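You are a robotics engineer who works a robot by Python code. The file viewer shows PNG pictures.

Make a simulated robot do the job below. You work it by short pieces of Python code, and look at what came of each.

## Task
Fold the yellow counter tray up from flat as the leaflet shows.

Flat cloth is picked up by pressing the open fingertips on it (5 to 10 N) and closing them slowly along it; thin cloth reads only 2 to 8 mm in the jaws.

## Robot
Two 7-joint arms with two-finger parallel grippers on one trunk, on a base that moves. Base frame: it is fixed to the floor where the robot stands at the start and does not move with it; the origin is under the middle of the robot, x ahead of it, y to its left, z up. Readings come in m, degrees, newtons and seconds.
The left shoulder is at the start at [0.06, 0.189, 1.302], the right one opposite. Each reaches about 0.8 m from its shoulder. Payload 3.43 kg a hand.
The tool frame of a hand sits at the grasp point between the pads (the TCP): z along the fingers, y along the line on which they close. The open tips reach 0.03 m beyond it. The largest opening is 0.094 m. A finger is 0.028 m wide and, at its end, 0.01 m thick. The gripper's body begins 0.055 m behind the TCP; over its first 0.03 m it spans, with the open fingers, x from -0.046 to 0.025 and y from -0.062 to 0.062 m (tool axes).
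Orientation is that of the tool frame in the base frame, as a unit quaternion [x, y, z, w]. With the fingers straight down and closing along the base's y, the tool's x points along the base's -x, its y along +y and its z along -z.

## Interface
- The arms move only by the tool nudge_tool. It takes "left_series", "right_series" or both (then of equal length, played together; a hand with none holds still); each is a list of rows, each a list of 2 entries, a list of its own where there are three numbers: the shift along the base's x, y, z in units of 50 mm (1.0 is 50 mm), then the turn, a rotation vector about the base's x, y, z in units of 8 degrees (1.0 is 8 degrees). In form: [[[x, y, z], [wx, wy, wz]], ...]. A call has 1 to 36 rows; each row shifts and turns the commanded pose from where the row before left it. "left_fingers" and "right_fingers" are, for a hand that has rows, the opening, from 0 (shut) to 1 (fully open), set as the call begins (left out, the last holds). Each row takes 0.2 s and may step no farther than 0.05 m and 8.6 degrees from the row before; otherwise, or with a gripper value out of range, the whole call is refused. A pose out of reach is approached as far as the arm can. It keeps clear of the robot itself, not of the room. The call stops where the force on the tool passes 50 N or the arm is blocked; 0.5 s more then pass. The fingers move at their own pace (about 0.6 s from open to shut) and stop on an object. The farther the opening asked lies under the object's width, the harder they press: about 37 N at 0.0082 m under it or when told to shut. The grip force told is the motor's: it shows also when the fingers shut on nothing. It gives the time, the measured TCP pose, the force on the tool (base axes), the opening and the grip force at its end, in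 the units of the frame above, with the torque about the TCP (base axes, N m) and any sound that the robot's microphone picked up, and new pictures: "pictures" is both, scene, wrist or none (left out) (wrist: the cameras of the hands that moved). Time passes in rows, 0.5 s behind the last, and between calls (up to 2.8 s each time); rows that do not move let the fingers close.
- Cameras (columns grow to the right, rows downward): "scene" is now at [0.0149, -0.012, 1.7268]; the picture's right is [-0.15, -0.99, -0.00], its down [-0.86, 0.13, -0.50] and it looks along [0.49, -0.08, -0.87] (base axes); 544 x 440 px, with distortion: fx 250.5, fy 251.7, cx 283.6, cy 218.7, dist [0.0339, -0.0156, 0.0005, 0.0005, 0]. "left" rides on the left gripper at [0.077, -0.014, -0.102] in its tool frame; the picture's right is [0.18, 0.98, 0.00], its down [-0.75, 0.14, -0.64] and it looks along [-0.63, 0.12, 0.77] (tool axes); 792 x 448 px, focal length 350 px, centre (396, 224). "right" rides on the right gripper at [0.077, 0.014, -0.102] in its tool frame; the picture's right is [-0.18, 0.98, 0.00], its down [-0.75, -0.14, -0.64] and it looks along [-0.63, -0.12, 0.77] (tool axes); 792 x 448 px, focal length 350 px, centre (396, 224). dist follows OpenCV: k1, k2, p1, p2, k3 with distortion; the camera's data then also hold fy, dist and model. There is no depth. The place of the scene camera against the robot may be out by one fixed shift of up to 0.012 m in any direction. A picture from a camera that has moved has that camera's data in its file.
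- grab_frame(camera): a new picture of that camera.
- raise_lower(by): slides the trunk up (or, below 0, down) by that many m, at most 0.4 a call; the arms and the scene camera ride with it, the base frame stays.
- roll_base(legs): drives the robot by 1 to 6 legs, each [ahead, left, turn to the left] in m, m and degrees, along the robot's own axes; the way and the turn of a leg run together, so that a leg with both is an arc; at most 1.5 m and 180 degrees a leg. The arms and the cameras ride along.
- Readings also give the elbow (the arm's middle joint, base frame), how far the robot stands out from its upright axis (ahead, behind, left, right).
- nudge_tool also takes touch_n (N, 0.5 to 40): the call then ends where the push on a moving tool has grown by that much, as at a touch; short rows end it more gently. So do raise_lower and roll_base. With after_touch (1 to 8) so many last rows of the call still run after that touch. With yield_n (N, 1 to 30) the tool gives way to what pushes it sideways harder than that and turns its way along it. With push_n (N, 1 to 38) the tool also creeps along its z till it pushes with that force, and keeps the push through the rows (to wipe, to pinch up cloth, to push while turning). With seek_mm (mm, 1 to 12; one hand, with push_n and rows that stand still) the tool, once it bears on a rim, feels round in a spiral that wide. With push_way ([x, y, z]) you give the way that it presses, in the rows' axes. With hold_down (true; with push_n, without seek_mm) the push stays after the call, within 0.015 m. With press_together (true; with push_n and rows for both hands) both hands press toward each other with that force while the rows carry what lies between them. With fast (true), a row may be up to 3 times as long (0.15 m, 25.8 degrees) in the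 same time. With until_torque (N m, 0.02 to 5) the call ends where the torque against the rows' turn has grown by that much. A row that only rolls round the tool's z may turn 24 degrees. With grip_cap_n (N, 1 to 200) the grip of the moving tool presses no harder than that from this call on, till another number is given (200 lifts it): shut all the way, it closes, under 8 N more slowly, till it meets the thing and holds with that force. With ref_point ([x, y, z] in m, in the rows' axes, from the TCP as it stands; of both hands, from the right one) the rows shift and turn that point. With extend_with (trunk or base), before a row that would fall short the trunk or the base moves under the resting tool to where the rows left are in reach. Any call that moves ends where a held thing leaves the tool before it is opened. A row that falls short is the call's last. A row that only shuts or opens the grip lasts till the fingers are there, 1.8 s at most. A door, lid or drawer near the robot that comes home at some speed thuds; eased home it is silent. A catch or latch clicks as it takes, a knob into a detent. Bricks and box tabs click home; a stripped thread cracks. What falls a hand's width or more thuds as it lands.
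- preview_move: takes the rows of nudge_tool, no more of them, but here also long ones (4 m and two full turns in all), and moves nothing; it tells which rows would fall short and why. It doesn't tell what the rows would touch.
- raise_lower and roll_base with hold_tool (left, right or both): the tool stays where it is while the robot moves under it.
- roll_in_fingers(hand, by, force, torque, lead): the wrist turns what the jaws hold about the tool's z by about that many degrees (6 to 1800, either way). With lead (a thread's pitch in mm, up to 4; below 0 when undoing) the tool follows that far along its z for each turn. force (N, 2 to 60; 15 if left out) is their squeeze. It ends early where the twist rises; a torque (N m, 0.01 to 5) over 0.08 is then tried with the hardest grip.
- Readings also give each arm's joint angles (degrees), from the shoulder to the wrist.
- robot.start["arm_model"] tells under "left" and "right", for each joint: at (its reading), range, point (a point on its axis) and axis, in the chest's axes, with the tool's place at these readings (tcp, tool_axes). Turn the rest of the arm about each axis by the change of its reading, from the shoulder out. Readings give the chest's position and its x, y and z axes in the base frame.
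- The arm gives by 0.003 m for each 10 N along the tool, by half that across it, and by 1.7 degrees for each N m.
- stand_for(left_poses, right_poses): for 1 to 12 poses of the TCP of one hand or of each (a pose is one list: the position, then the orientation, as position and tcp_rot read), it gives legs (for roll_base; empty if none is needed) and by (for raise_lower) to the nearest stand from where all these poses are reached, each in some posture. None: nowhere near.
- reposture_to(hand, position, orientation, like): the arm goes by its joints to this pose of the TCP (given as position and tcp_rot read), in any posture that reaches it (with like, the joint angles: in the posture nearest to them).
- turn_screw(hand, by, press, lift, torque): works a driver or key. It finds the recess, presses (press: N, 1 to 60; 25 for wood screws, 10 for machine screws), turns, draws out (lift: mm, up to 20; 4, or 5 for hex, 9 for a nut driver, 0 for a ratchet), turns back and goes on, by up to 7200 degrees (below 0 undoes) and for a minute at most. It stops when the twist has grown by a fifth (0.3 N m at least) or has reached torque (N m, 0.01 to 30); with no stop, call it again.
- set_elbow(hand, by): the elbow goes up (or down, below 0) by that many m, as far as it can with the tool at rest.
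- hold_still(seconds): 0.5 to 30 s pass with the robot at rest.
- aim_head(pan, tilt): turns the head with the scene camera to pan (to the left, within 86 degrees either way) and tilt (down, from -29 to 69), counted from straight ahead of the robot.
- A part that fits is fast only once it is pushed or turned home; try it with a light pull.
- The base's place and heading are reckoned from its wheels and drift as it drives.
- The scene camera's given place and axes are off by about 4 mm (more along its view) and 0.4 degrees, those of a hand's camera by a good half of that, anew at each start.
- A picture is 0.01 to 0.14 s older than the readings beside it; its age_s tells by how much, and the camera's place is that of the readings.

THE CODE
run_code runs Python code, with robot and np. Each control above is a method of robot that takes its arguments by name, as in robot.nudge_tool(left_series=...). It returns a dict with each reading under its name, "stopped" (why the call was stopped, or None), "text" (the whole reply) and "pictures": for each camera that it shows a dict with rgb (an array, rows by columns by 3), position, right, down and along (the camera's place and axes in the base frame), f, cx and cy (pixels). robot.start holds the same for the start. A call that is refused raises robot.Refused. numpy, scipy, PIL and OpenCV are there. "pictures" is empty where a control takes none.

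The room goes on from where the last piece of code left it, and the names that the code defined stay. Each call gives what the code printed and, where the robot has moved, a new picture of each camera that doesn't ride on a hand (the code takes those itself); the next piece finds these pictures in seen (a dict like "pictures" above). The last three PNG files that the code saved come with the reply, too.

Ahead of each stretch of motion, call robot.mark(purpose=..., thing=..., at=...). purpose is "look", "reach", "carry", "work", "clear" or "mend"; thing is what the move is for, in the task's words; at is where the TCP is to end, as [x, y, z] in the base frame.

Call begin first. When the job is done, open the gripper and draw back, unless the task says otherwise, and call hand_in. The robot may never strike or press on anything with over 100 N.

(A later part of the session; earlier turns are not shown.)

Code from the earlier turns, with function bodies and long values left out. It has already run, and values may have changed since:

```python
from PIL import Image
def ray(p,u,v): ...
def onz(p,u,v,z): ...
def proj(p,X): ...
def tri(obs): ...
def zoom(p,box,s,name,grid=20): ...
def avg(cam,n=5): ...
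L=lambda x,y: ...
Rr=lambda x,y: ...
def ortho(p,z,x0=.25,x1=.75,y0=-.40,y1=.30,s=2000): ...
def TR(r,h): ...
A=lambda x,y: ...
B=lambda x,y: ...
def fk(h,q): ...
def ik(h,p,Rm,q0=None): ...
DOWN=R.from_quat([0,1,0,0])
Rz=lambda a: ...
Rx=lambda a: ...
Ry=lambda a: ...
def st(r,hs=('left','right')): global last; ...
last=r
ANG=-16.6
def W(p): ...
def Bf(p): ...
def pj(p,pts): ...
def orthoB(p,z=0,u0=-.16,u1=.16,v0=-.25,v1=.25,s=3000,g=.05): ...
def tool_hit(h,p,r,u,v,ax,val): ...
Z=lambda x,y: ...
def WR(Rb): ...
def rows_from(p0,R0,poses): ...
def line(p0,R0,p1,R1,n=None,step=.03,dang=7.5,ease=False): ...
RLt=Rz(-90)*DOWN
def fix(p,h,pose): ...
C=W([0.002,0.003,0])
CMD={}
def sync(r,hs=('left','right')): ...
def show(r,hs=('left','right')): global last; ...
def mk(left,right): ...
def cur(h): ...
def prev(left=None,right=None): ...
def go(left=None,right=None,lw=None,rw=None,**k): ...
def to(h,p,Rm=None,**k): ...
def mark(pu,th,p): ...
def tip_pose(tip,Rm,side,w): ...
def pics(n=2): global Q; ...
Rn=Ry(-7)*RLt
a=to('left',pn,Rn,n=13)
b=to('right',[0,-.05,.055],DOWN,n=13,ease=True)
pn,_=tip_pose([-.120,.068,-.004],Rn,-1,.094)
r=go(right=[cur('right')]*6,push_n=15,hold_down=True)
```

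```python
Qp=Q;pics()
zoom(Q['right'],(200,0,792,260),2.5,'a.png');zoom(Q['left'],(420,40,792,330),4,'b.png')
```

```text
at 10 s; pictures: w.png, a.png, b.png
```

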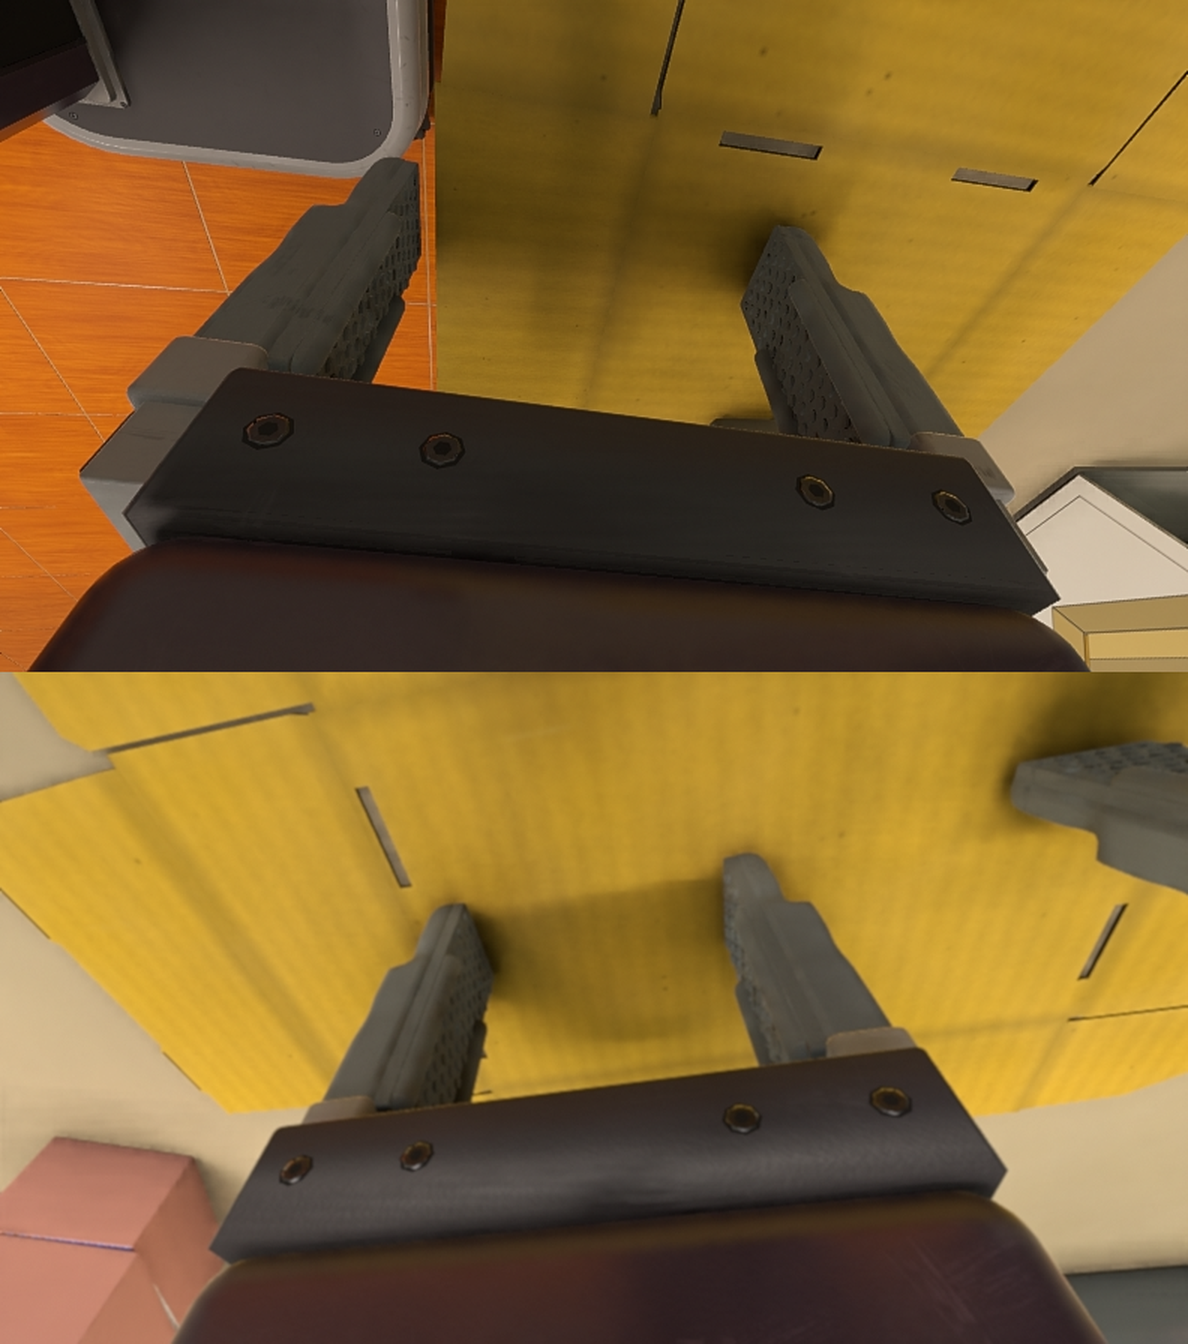

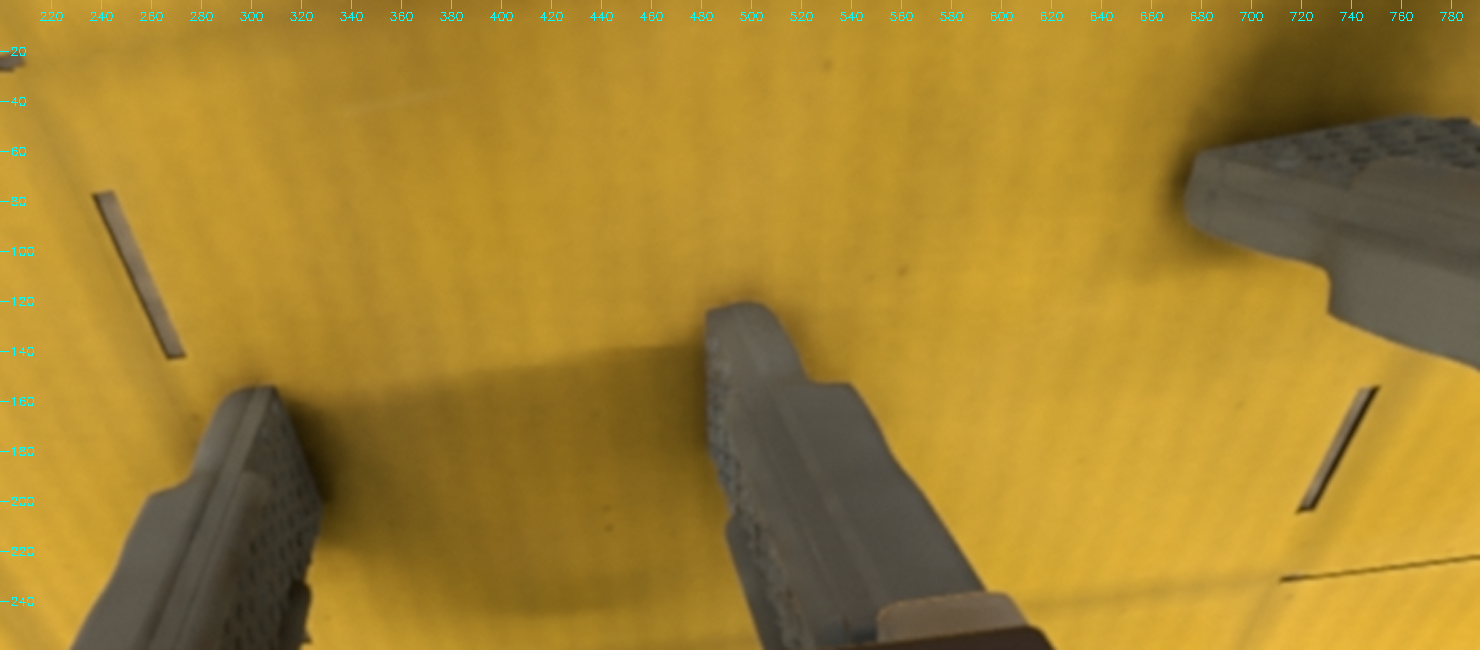

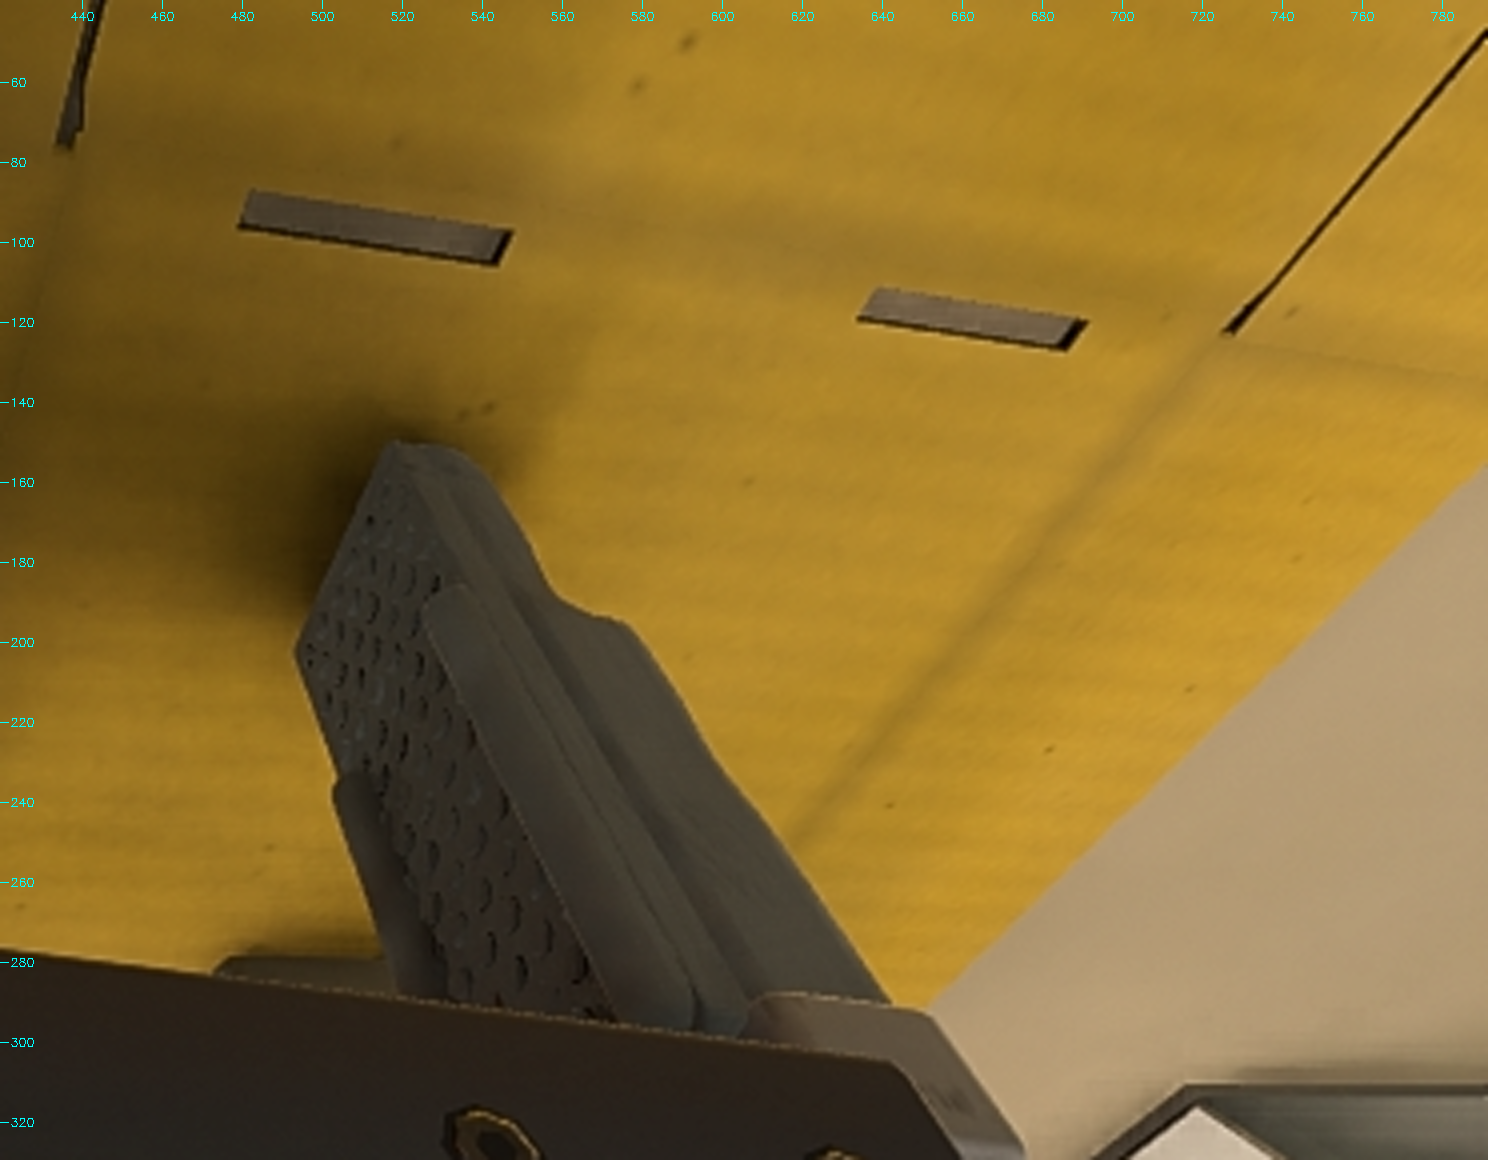

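```python
zl=lambda x,y:(Q['left'],420+(x+.5)/4-.5,40+(y+.5)/4-.5);zr=lambda x,y:(Q['right'],200+(x+.5)/2.5-.5,(y+.5)/2.5-.5)
for a,b in [((877,287),(1380,386)),((1090,320),(1313,510)),((1067,352),(1297,513)),((856,320),(1360,388)),((294,655),(1197,153))]:
    X,e=tri([zl(*a),zr(*b)]);print(Bf(X),e)
p,Rm=TR(last,'left');print(Bf(p+Rm.apply([-.0138,.047,.03])))
for z in [0,.0035]:
    for q in [(436,300),(656,113),(1090,184),(1100,315)]: print(z,Bf(onz(Q['left'],q[0]/1.5,q[1]/1.5,C[2]+z)))
for q in [(707,312),(275,386),(323,503)]: print(Bf(onz(*zr(*q),C[2]+.0037)))
```

```text
[0.0222 0.1021 0.0007] [0.0004, 0.0004]
[0.0499 0.1021 0.0005] [0.0003, 0.0003]
[0.0494 0.0986 0.0012] [0.0004, 0.0004]
[0.0219 0.0986 0.001 ] [0.0004, 0.0004]
[-0.0268  0.0538  0.0068] [0.0003, 0.0003]
[-0.0286  0.0551  0.0087]
0 [-0.1175  0.0417  0.    ]
0 [-0.0663  0.1034  0.    ]
0 [0.0682 0.103  0.    ]
0 [0.1186 0.0579 0.    ]
0.0035 [-0.1171  0.0445  0.0035]
0.0035 [-0.0673  0.1044  0.0035]
0.0035 [0.0635 0.104  0.0035]
0.0035 [0.1125 0.0602 0.0035]
[-0.0135 -0.0135  0.0037]
[-0.0133 -0.086   0.0037]
[ 0.0118 -0.0854  0.0037]
at 10 s; pictures: none, as the robot has not moved
```

```python
C=C+[0,0,.001];TIP=.0325
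def tip_pose(tip,Rm,side,w): return np.array(tip,float)-Rm.apply([0,side*w/2,TIP]),Rm
def show(r,hs=('left','right')):
    global last
    last=r
    extra=[l for l in r['text'].split('\n') if not any(l.startswith(k) for k in ('time','left_','right_','trunk','robot x','stands','chest','head','left joints','right joints'))]
    print('t',r['time'],'stopped:',r['stopped'],extra)
    for h in hs:
        p,Rm=TR(r,h);w=r[h+'_gripper_width']
        print(h,'tcp',Bf(p),'tips',Bf(p+Rm.apply([0,-w/2,TIP])),Bf(p+Rm.apply([0,w/2,TIP])),'F',Rz(-ANG).apply(r[h+'_force']).round(1),'T',Rz(-ANG).apply(r[h+'_torque']).round(2),'w',w,r[h+'_gripper_force'])
def way(v): return [float(a) for a in Rz(ANG).apply(np.array(v,float)/np.linalg.norm(v))]
sd=lambda a:np.sin(np.radians(a));cd=lambda a:np.cos(np.radians(a))
p0,_=cur('left')
ps=[(p0+[.001,0,0],Rn)]*3+[(p0+[.001+.052*(1-cd(t)),0,.052*sd(t)],Rn) for t in [4,10,17,24,31,38,45]]
mark('work','yellow counter tray: fold the near long wall up',ps[-1][0])
r=go(left=ps,push_n=4,push_way=way([1,0,0]));pics()
```

```text
resync left 0.0032
t 11.9 stopped: None []
left tcp [-0.0578  0.069   0.0665] tips [-0.1004  0.0687  0.0286] [-0.0073  0.0689  0.0399] F [ 0.5  1.1 -0.3] T [-0.01  0.04  0.  ] w 0.0938 0.0
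right tcp [ 0.0009 -0.0499  0.032 ] tips [ 0.0009 -0.0859 -0.0005] [ 0.001  -0.014  -0.0005] F [-1.6  0.2 15.7] T [-0.03  0.07 -0.15] w 0.0719 0.0
at 12 s; pictures: scene, w.png
```

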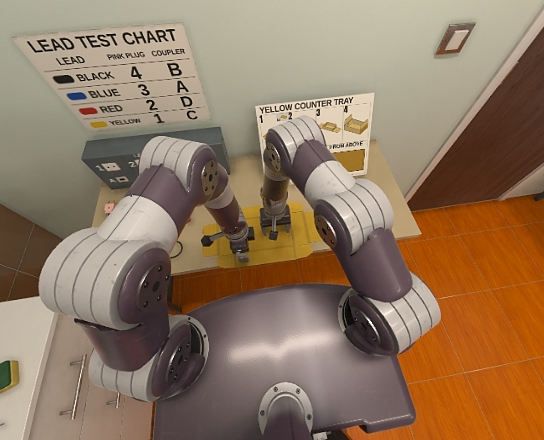

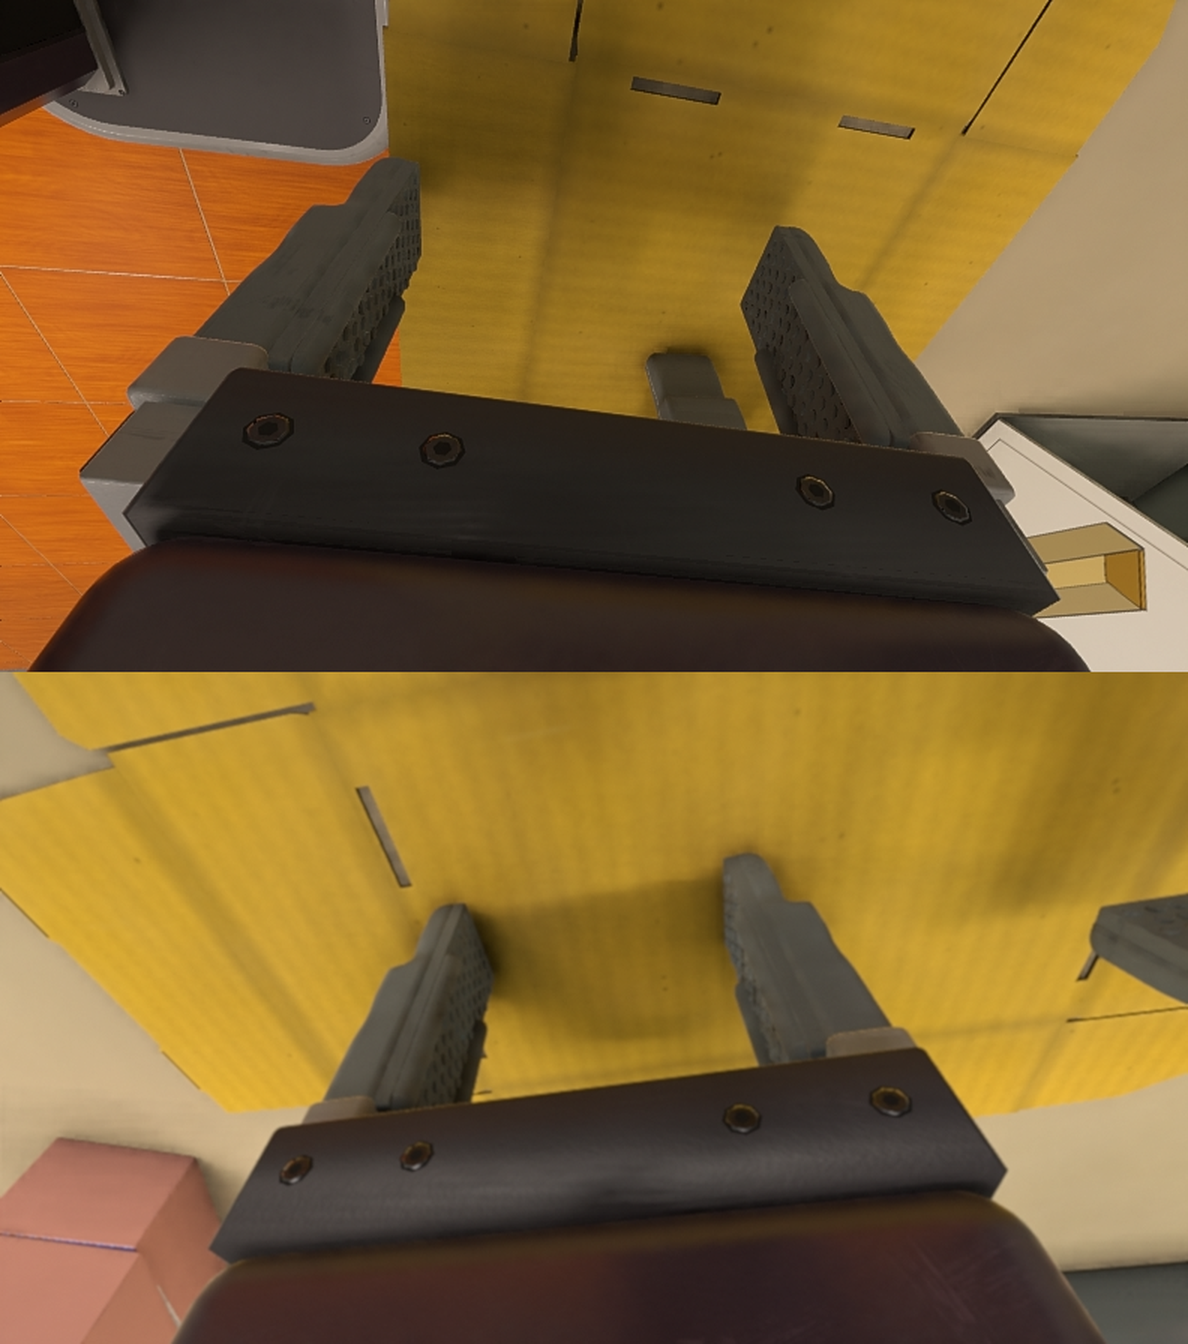

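```python
print(r['text'])
Image.fromarray(orthoB(Q['left'],0,-.16,.16,-.05,.2,4000,.01)).save('a.png');zoom(Q['right'],(0,0,300,120),4,'b.png')
```

```text
time: 11.9
left_position: [0.5041, -0.0031, 0.8665]
left_tcp_rot: [0.8, 0.597, 0.034, 0.05]
left_force: [0.8, 0.9, -0.3]
left_torque: [0.0, 0.04, 0.0]
left_gripper_width: 0.0938
left_gripper_force: 0.0
left_joint angles: [-22.3, 25.7, 56.0, 90.0, -54.3, 3.0, -13.8]
left_elbow: [0.4218, 0.0514, 1.3363]
right_position: [0.5264, -0.1338, 0.832]
right_tcp_rot: [0.145, 0.989, 0.0, 0.0]
right_force: [-1.5, 0.7, 15.7]
right_still pressing with: 15
right_torque: [-0.01, 0.08, -0.15]
right_gripper_width: 0.0719
right_gripper_force: 0.0
right_joint angles: [-21.4, 57.0, 19.2, 90.8, 0.0, 12.9, 21.8]
right_elbow: [0.4282, -0.1424, 1.2958]
left joints allow a turn about the tool's z of: [140.0, -180.0]
trunk travel left (down, up): [-0.774, 0.216]
robot x, y, heading: [0.1295, 0.0315, -16.2]
stands out: [0.473, 0.258, 0.275, 0.273]
chest position: [0.1328, 0.0302, 1.202]
chest axes: [[0.9598, -0.2806, -0.0007], [0.2806, 0.9598, -0.0003], [0.0007, 0.0001, 1.0]]
head pan, tilt: [-8.8, 60.2]
at 12 s; pictures: a.png, b.png
```

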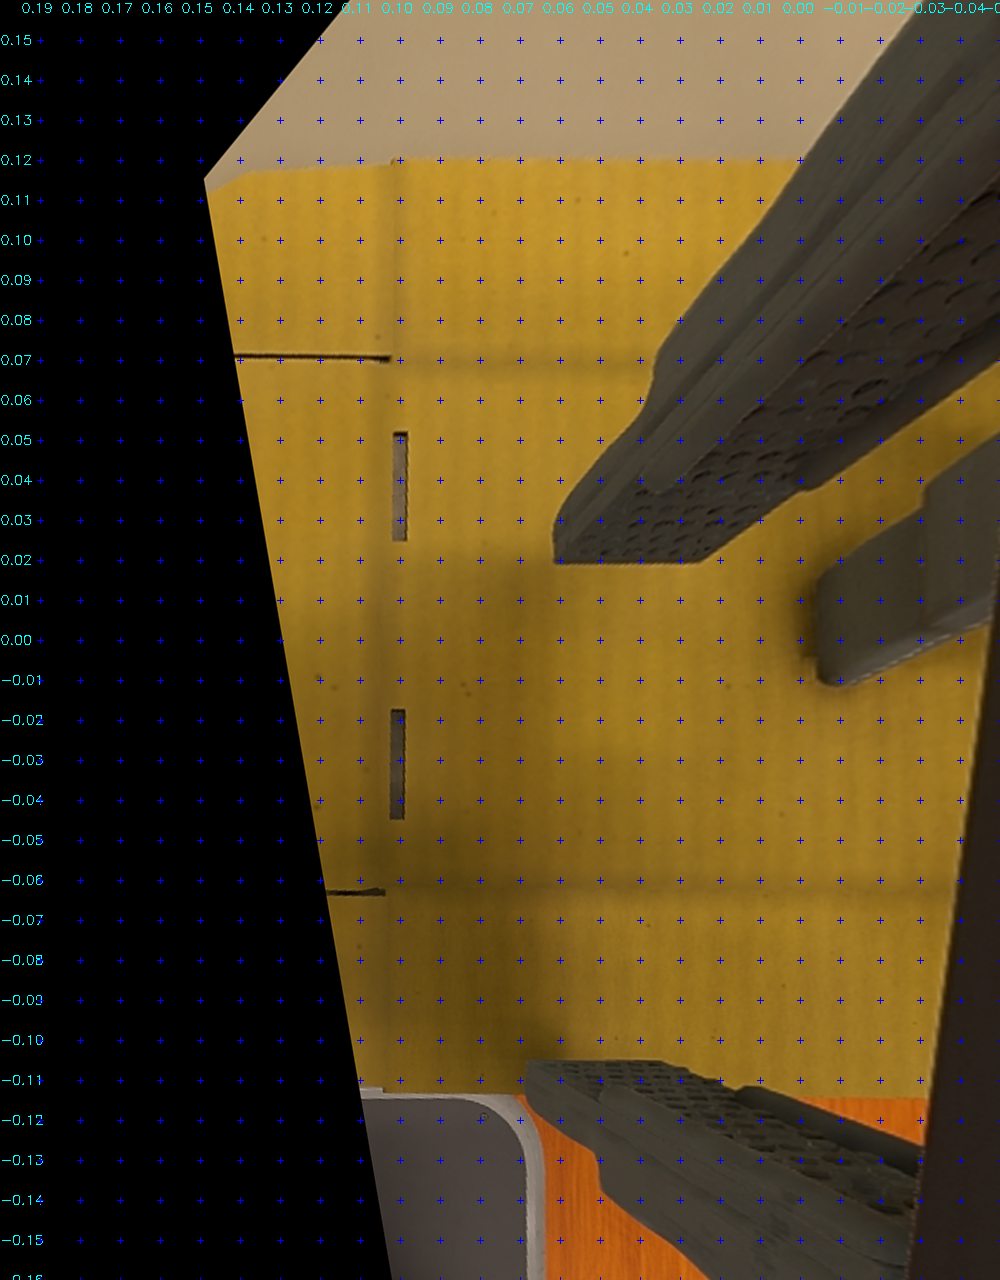

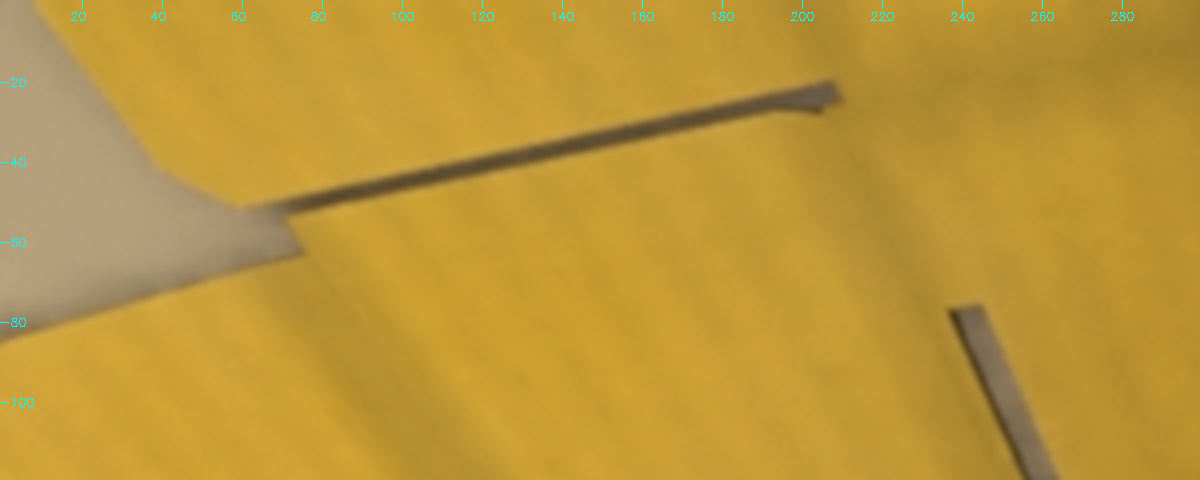

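```python
U0=.003  # blank's shift at the left hand
def nearpose(th,phi,s,pre=.001,v=.068):
    e=np.array([U0-.065-.052*cd(th)-.0015*sd(th),v,.052*sd(th)-.0015*cd(th)])
    tip=e+s*np.array([sd(phi),0,-cd(phi)])+pre*np.array([cd(phi),0,sd(phi)])
    return tip_pose(tip,Ry(-phi)*RLt,-1,.094)
ps=[tip_pose([u,.068,z],Ry(-f)*RLt,-1,.094) for u,z,f in [(-.112,.024,14),(-.122,.012,21),(-.125,-.003,28),(-.120,-.013,35),(-.112,-.014,35)]]
ps+=[nearpose(t,35,.012) for t in [0,10,20,30,40,40,40,40,40]]
prev(ps)
mark('mend','yellow counter tray: lift the near long wall from below',ps[-1][0])
r=go(left=ps);print(r['text']);pics()
```

```text
every row is in reach
t 15.9 stopped: None []
left tcp [-0.0775  0.0689  0.078 ] tips [-0.0977  0.0691  0.0247] [-0.0204  0.0689  0.0778] F [-4.3 -0.5  0.3] T [ 0.02  0.14 -0.03] w 0.0938 0.0
right tcp [ 0.0011 -0.0498  0.032 ] tips [ 0.0011 -0.0856 -0.0006] [ 0.0013 -0.0137 -0.0004] F [ 1.5 -0.7 14.4] T [-0.07  0.05 -0.17] w 0.0719 0.1
time: 15.9
left_position: [0.4852, 0.0025, 0.878]
left_tcp_rot: [0.766, 0.57, 0.178, 0.237]
left_force: [-4.3, 0.8, 0.3]
left_mean force: [-3.8, 1.14, -0.49]
left_torque: [0.06, 0.13, -0.03]
left_gripper_width: 0.0938
left_gripper_force: 0.0
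left_joint angles: [-34.1, 9.4, 82.1, 90.8, -147.9, 36.5, 92.0]
left_elbow: [0.359, 0.0507, 1.3197]
right_position: [0.5266, -0.1337, 0.832]
right_tcp_rot: [0.146, 0.989, 0.001, 0.002]
right_force: [1.2, -1.1, 14.4]
right_mean force: [1.0, -0.7, 14.55]
right_still pressing with: 15
right_torque: [-0.05, 0.07, -0.17]
right_gripper_width: 0.0719
right_gripper_force: 0.1
right_joint angles: [-21.4, 57.8, 17.2, 92.2, -0.2, 12.6, 22.1]
right_elbow: [0.4325, -0.1412, 1.2956]
left joints allow a turn about the tool's z of: [270.0, -80.0]
trunk travel left (down, up): [-0.775, 0.215]
robot x, y, heading: [0.1294, 0.0315, -16.2]
stands out: [0.473, 0.258, 0.28, 0.273]
chest position: [0.1323, 0.0313, 1.2005]
chest axes: [[0.9598, -0.2806, 0.0], [0.2806, 0.9598, -0.0002], [0.0001, 0.0002, 1.0]]
head pan, tilt: [-8.8, 60.2]
at 16 s; pictures: scene, w.png
```

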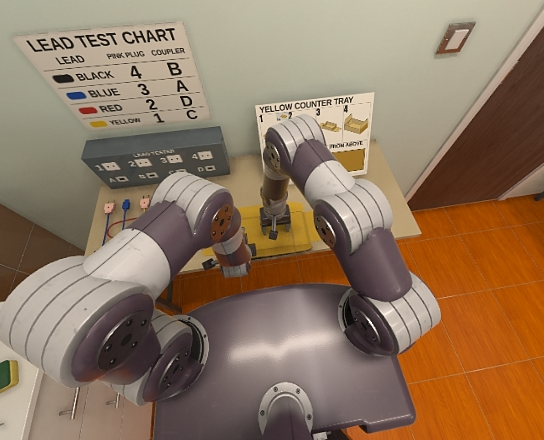

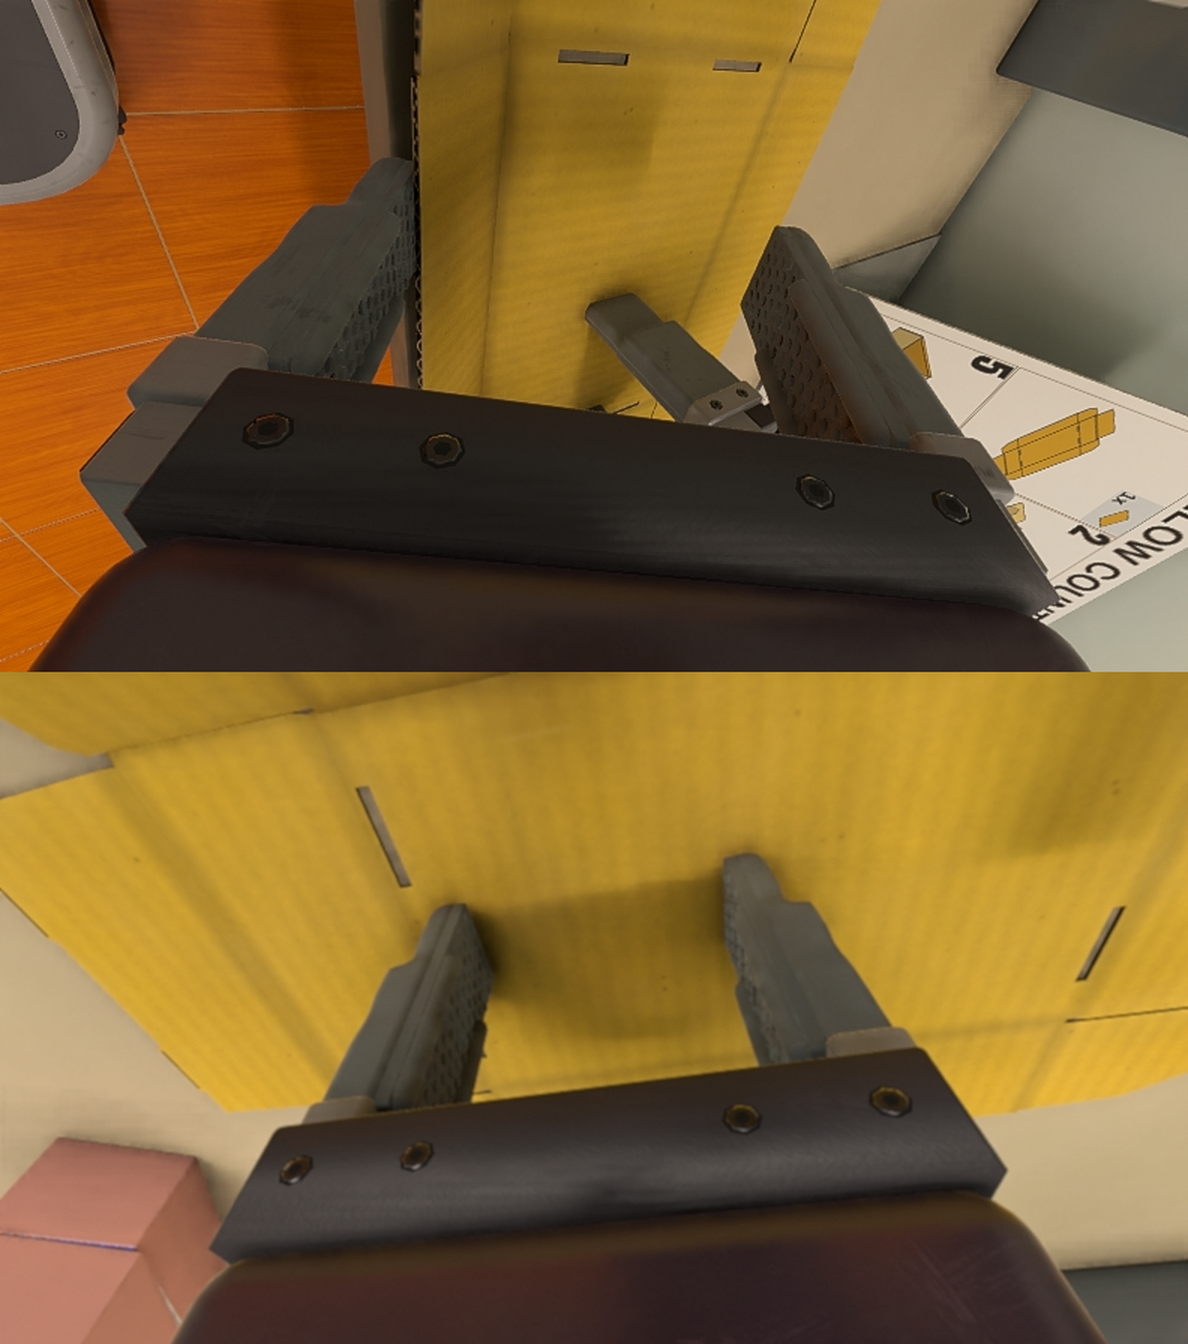

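```python
def nearface(th,phi,rad=.040,v=.068):
    return tip_pose([U0-.065-rad*cd(th)-.0015*sd(th),v,rad*sd(th)-.0015*cd(th)],Ry(-phi)*RLt,-1,.094)
ps=[nearpose(50,30,.012),nearpose(60,24,.012),nearpose(70,18,.012,0),nearface(80,12),nearface(92,7),nearface(104,3),nearface(116,0),nearface(125,0),nearface(125,0),nearface(125,0),nearface(112,0),nearface(98,0),nearface(88,0),nearface(88,0),nearface(88,0)]
prev(ps)
mark('work','yellow counter tray: fold the near long wall up',ps[-1][0])
r=go(left=ps);print(r['left_mean force'],r['left_joint angles']);pics()
```

```text
left hand would fall short: row 6 (row 6: the arm can't take that pose from this posture; short by 0.01 m and 4.0 degrees; another posture of the arm reaches the last pose; with extend_with the robot looks for a place from which the rows are in reach)
resync left 0.0062
t 17.5 stopped: None ["left hand out of reach, approached as far as the arm can: row 6 (row 6: the arm can't take that pose from this posture; short by 0.01 m and 4.0 degrees)"]
left tcp [-0.0199  0.0696  0.0781] tips [-0.0629  0.0696  0.0406] [0.0303 0.0692 0.051 ] F [-2.3  0.5 -0.1] T [-0.03  0.1  -0.02] w 0.0938 0.1
right tcp [ 0.0011 -0.0498  0.032 ] tips [ 0.0012 -0.0857 -0.0005] [ 0.0014 -0.0138 -0.0005] F [ 0.7 -1.4 14. ] T [-0.07  0.04 -0.12] w 0.0719 0.1
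Traceback (most recent call last):
  File "code20", line 7, in <module>
    r=go(left=ps);print(r['left_mean force'],r['left_joint angles']);pics()
                        ~^^^^^^^^^^^^^^^^^^^
KeyError: 'left_mean force'
at 18 s; pictures: scene
```

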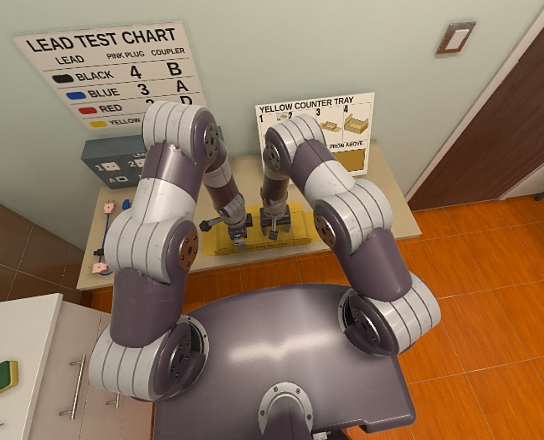

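```python
print(r['text']);pics()
```

```text
time: 17.5
left_position: [0.5406, -0.0133, 0.8781]
left_tcp_rot: [0.802, 0.595, 0.031, 0.046]
left_force: [-2.1, 1.1, -0.1]
left_torque: [0.0, 0.1, -0.02]
left_gripper_width: 0.0938
left_gripper_force: 0.1
left_joint angles: [-19.8, 54.5, 2.9, 117.3, -118.6, 2.1, 47.7]
left_elbow: [0.47, 0.029, 1.35]
left hand out of reach, approached as far as the arm can: row 6 (row 6: the arm can't take that pose from this posture; short by 0.01 m and 4.0 degrees)
right_position: [0.5266, -0.1337, 0.832]
right_tcp_rot: [0.146, 0.989, 0.0, 0.003]
right_force: [0.3, -1.6, 14.0]
right_still pressing with: 15
right_torque: [-0.06, 0.06, -0.12]
right_gripper_width: 0.0719
right_gripper_force: 0.1
right_joint angles: [-21.4, 57.7, 17.2, 92.4, -0.2, 12.5, 22.1]
right_elbow: [0.4324, -0.1419, 1.2966]
left joints allow a turn about the tool's z of: [150.0, -150.0]
trunk travel left (down, up): [-0.775, 0.215]
robot x, y, heading: [0.1294, 0.0315, -16.2]
stands out: [0.473, 0.258, 0.273, 0.274]
chest position: [0.1321, 0.0303, 1.2004]
chest axes: [[0.9598, -0.2806, -0.0008], [0.2806, 0.9598, -0.0002], [0.0008, 0.0, 1.0]]
head pan, tilt: [-8.8, 60.2]
at 18 s; pictures: w.png
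```

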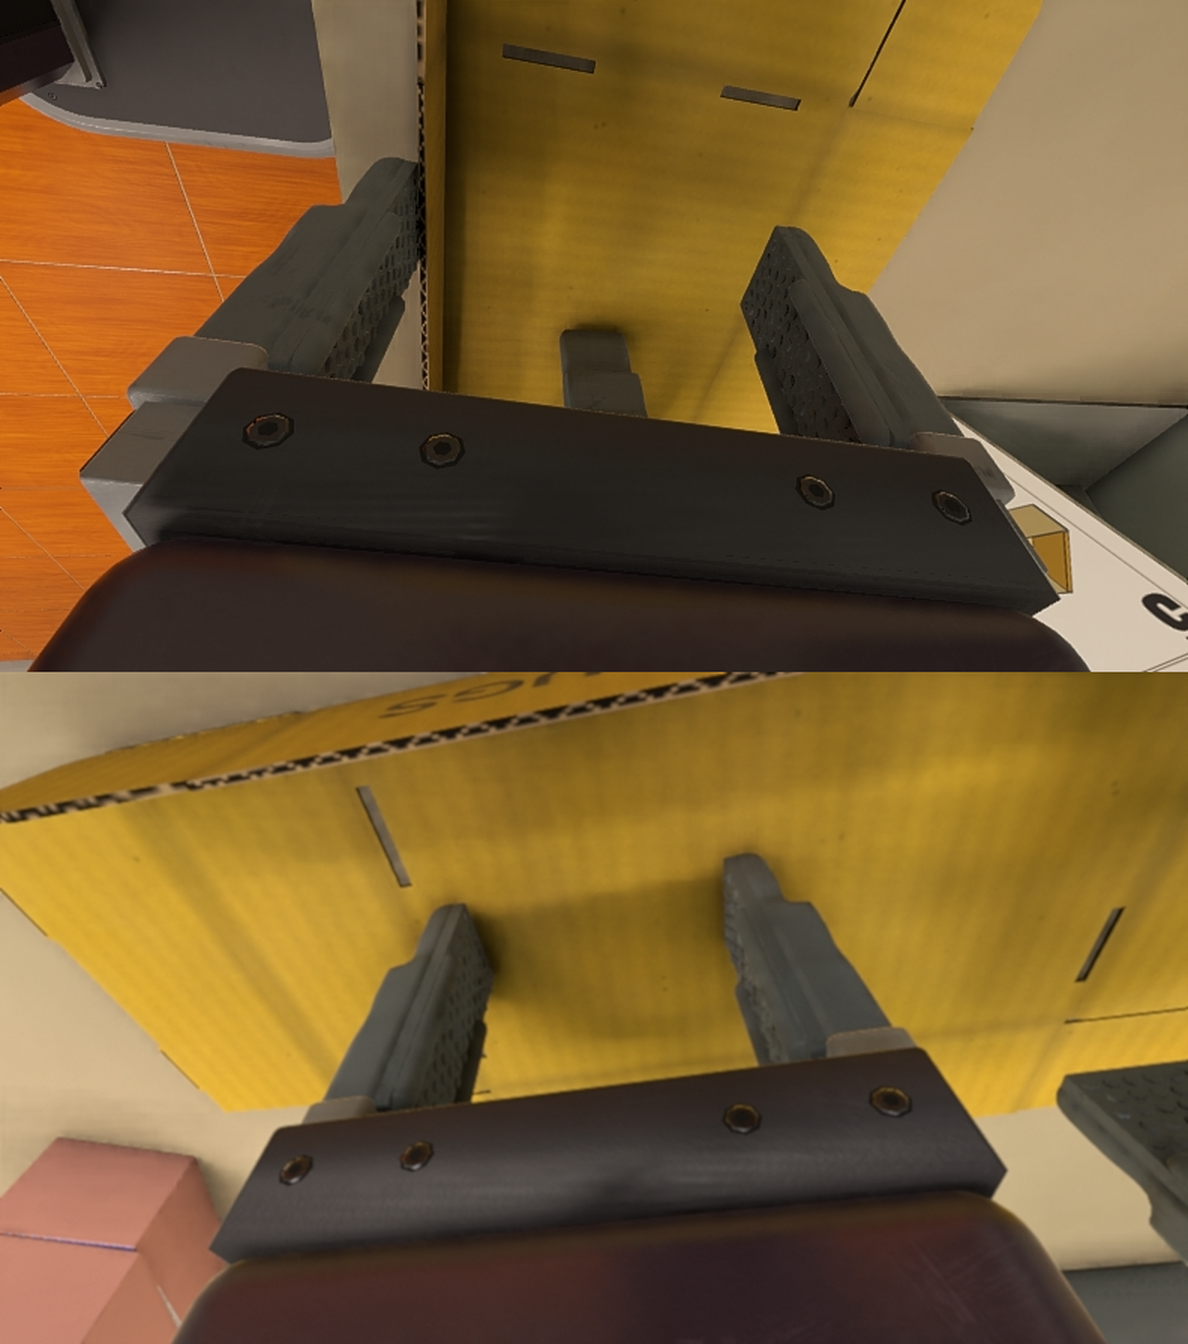

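```python
Rf=Ry(2)*RLt
for phi in [6.4,4,0]:
  for side in [0,-4]:
    def nf(th,k=1):
        return tip_pose([U0-.065-.04*cd(th)-.0015*sd(th),.069,.04*sd(th)-.0015*cd(th)],Rx(side*k)*Ry(-(phi*k+6.4*(1-k)))*RLt,-1,.094)
    ps=[nf(100,.3),nf(110,.6),nf(119),nf(125),nf(125),nf(112),nf(98),nf(88)]
    print(phi,side);prev(ps)
    ps2=ps+line(*ps[-1],ps[-1][0]+[0,0,.025],ps[-1][1],2);ps2+=line(*ps2[-1],*tip_pose([.125,.068,.03],Rf,1,.094),5);ps2+=line(*ps2[-1],*tip_pose([.125,.068,-.002],Rf,1,.094),2)
    prev(ps2)
```

```text
6.4 0
every row is in reach
every row is in reach
6.4 -4
every row is in reach
every row is in reach
4 0
every row is in reach
every row is in reach
4 -4
every row is in reach
every row is in reach
0 0
every row is in reach
every row is in reach
0 -4
every row is in reach
every row is in reach
at 18 s; pictures: scene
```

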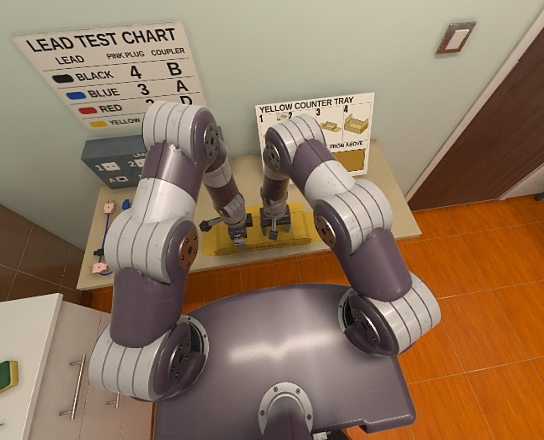

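```python
_go=go
def go(left=None,right=None,**k):
    t=robot.preview_move(**mk(left,right))['text']
    if 'every row is in reach' not in t: raise RuntimeError(t)
    r=_go(left,right,**k)
    for h,ps in (('left',left),('right',right)):
        if ps: print(h,'q',r[h+'_joint angles'],'meanF',Rz(-ANG).apply(r[h+'_mean force']).round(2) if h+'_mean force' in r else None)
    return r
ps=[nearface(t,6.4,v=.069) for t in [100,110,119,125,125,125,112,98,86,86,86,86]]
r=go(left=ps);pics()
```

```text
t 20.1 stopped: None []
left tcp [-0.022   0.0677  0.0783] tips [-0.0649  0.0676  0.0407] [0.0283 0.068  0.0514] F [-0.2 -0.4 -0.5] T [-0.03  0.03 -0.02] w 0.0938 0.2
right tcp [ 0.001  -0.0498  0.032 ] tips [ 0.0011 -0.0857 -0.0005] [ 0.0012 -0.0138 -0.0005] F [ 0.7  0.6 14.1] T [-0.05  0.02 -0.08] w 0.0719 0.5
left q [-20.4, 48.2, 11.5, 113.4, -76.5, 2.5, 6.7] meanF [-1.52 -0.45 -0.35]
at 20 s; pictures: scene, w.png
```

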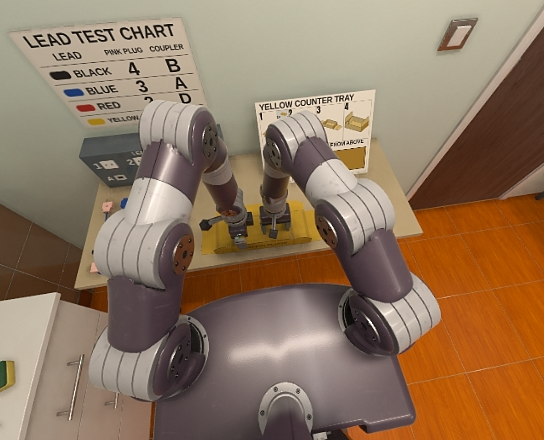

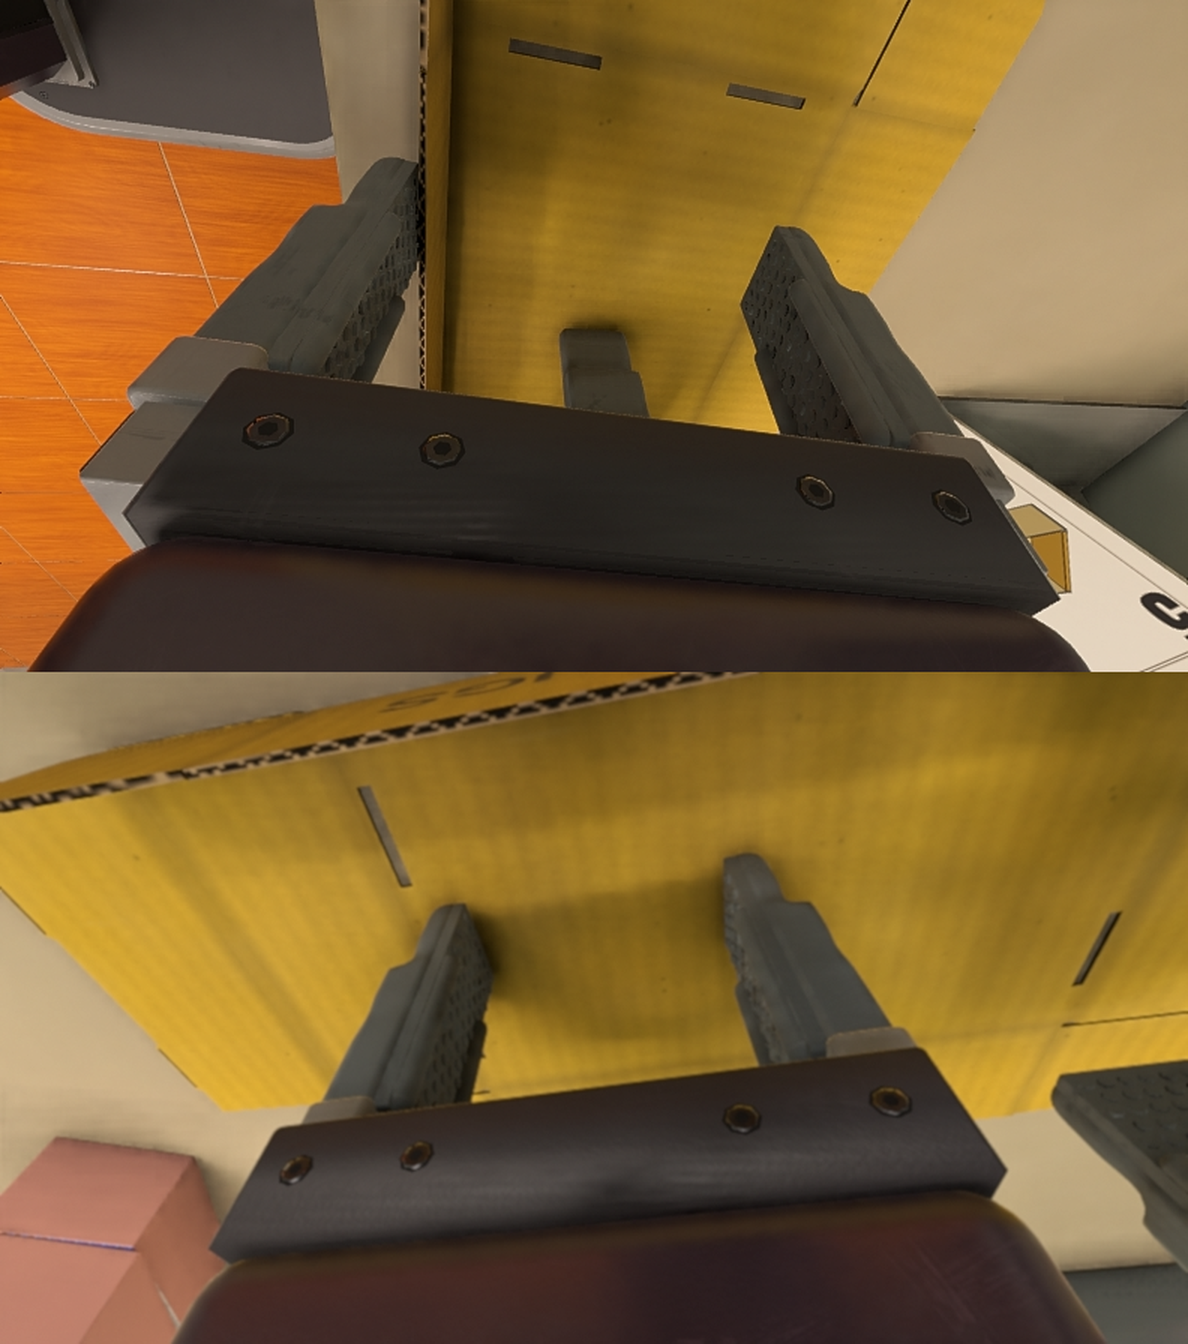

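```python
r=robot.hold_still(seconds=1.5);show(r);print([l for l in r['text'].split('\n') if 'force' in l])
def onplane(p,u,v,ax,val):
    o,d=ray(p,u,v);o=Bf(o);d=Rz(-ANG).apply(d);return o+d*(val-o[ax])/d[ax]
wl=lambda x,y:(Q['left'],(x+.5)/1.5-.5,(y+.5)/1.5-.5);wr=lambda x,y:(Q['right'],(x+.5)/1.5-.5,(y+.5)/1.5-.5-448)
print(onplane(*wl(425,200),2,.052),onplane(*wl(450,100),2,0),onplane(*wl(857,104),2,0),onplane(*wr(400,738),2,.052),onplane(*wr(1065,1025),2,0))
print([onplane(*q,2,0) for q in (wl(555,54),wl(766,96),wr(384,837),wr(1098,948))])
```

```text
t 21.6 stopped: None []
left tcp [-0.0218  0.068   0.0785] tips [-0.0646  0.068   0.0408] [0.0286 0.0682 0.0517] F [-1.2 -0.5 -0.7] T [-0.03  0.04 -0.01] w 0.0938 0.1
right tcp [ 0.0011 -0.0498  0.032 ] tips [ 0.0012 -0.0857 -0.0005] [ 0.0013 -0.0138 -0.0005] F [ 0.3 -0.1 15.6] T [-0.05  0.03 -0.07] w 0.0719 0.4
['left_force: [-1.3, -0.1, -0.7]', 'left_mean force: [-1.17, -0.13, -0.33]', 'left_gripper_force: 0.1', 'right_force: [0.3, -0.2, 15.6]', 'right_mean force: [0.11, -0.27, 15.01]', 'right_gripper_force: 0.4']
[-0.0627  0.0757  0.052 ] [-0.0617  0.0834  0.    ] [0.0708 0.103  0.    ] [-0.064  -0.0678  0.052 ] [0.0727 0.1018 0.    ]
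[array([-0.0316,  0.1014,  0.    ]), array([0.0382, 0.1004, 0.    ]), array([-0.0339, -0.1011,  0.    ]), array([0.0398, 0.0994, 0.    ])]
at 22 s; pictures: scene
```

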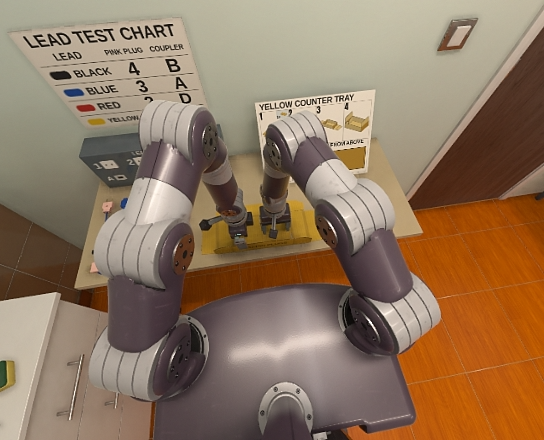

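```python
ps=[nearface(t,6.4,v=.068) for t in [100,113,125,134,142,149,149,149,149]]
mark('work','yellow counter tray: set the near long crease',ps[-1][0])
r=go(left=ps,touch_n=9);pics()
print(onplane(*wr(400,738),2,.052))
```

```text
t 24.1 stopped: None []
left tcp [0.013  0.0678 0.0611] tips [-0.0301  0.0676  0.0238] [0.0631 0.0679 0.0338] F [-1.1 -1.3  6. ] T [-0.11  0.28  0.03] w 0.0938 0.0
right tcp [ 0.001  -0.0497  0.032 ] tips [ 0.001  -0.0856 -0.0005] [ 0.0011 -0.0137 -0.0005] F [ 0.1  0.2 15.7] T [-0.05  0.03 -0.07] w 0.0719 0.0
left q [-18.5, 65.3, -12.2, 116.9, -26.6, 4.5, -45.2] meanF [-1.69 -1.54  7.42]
[-0.064  -0.0677  0.052 ]
at 24 s; pictures: scene, w.png
```

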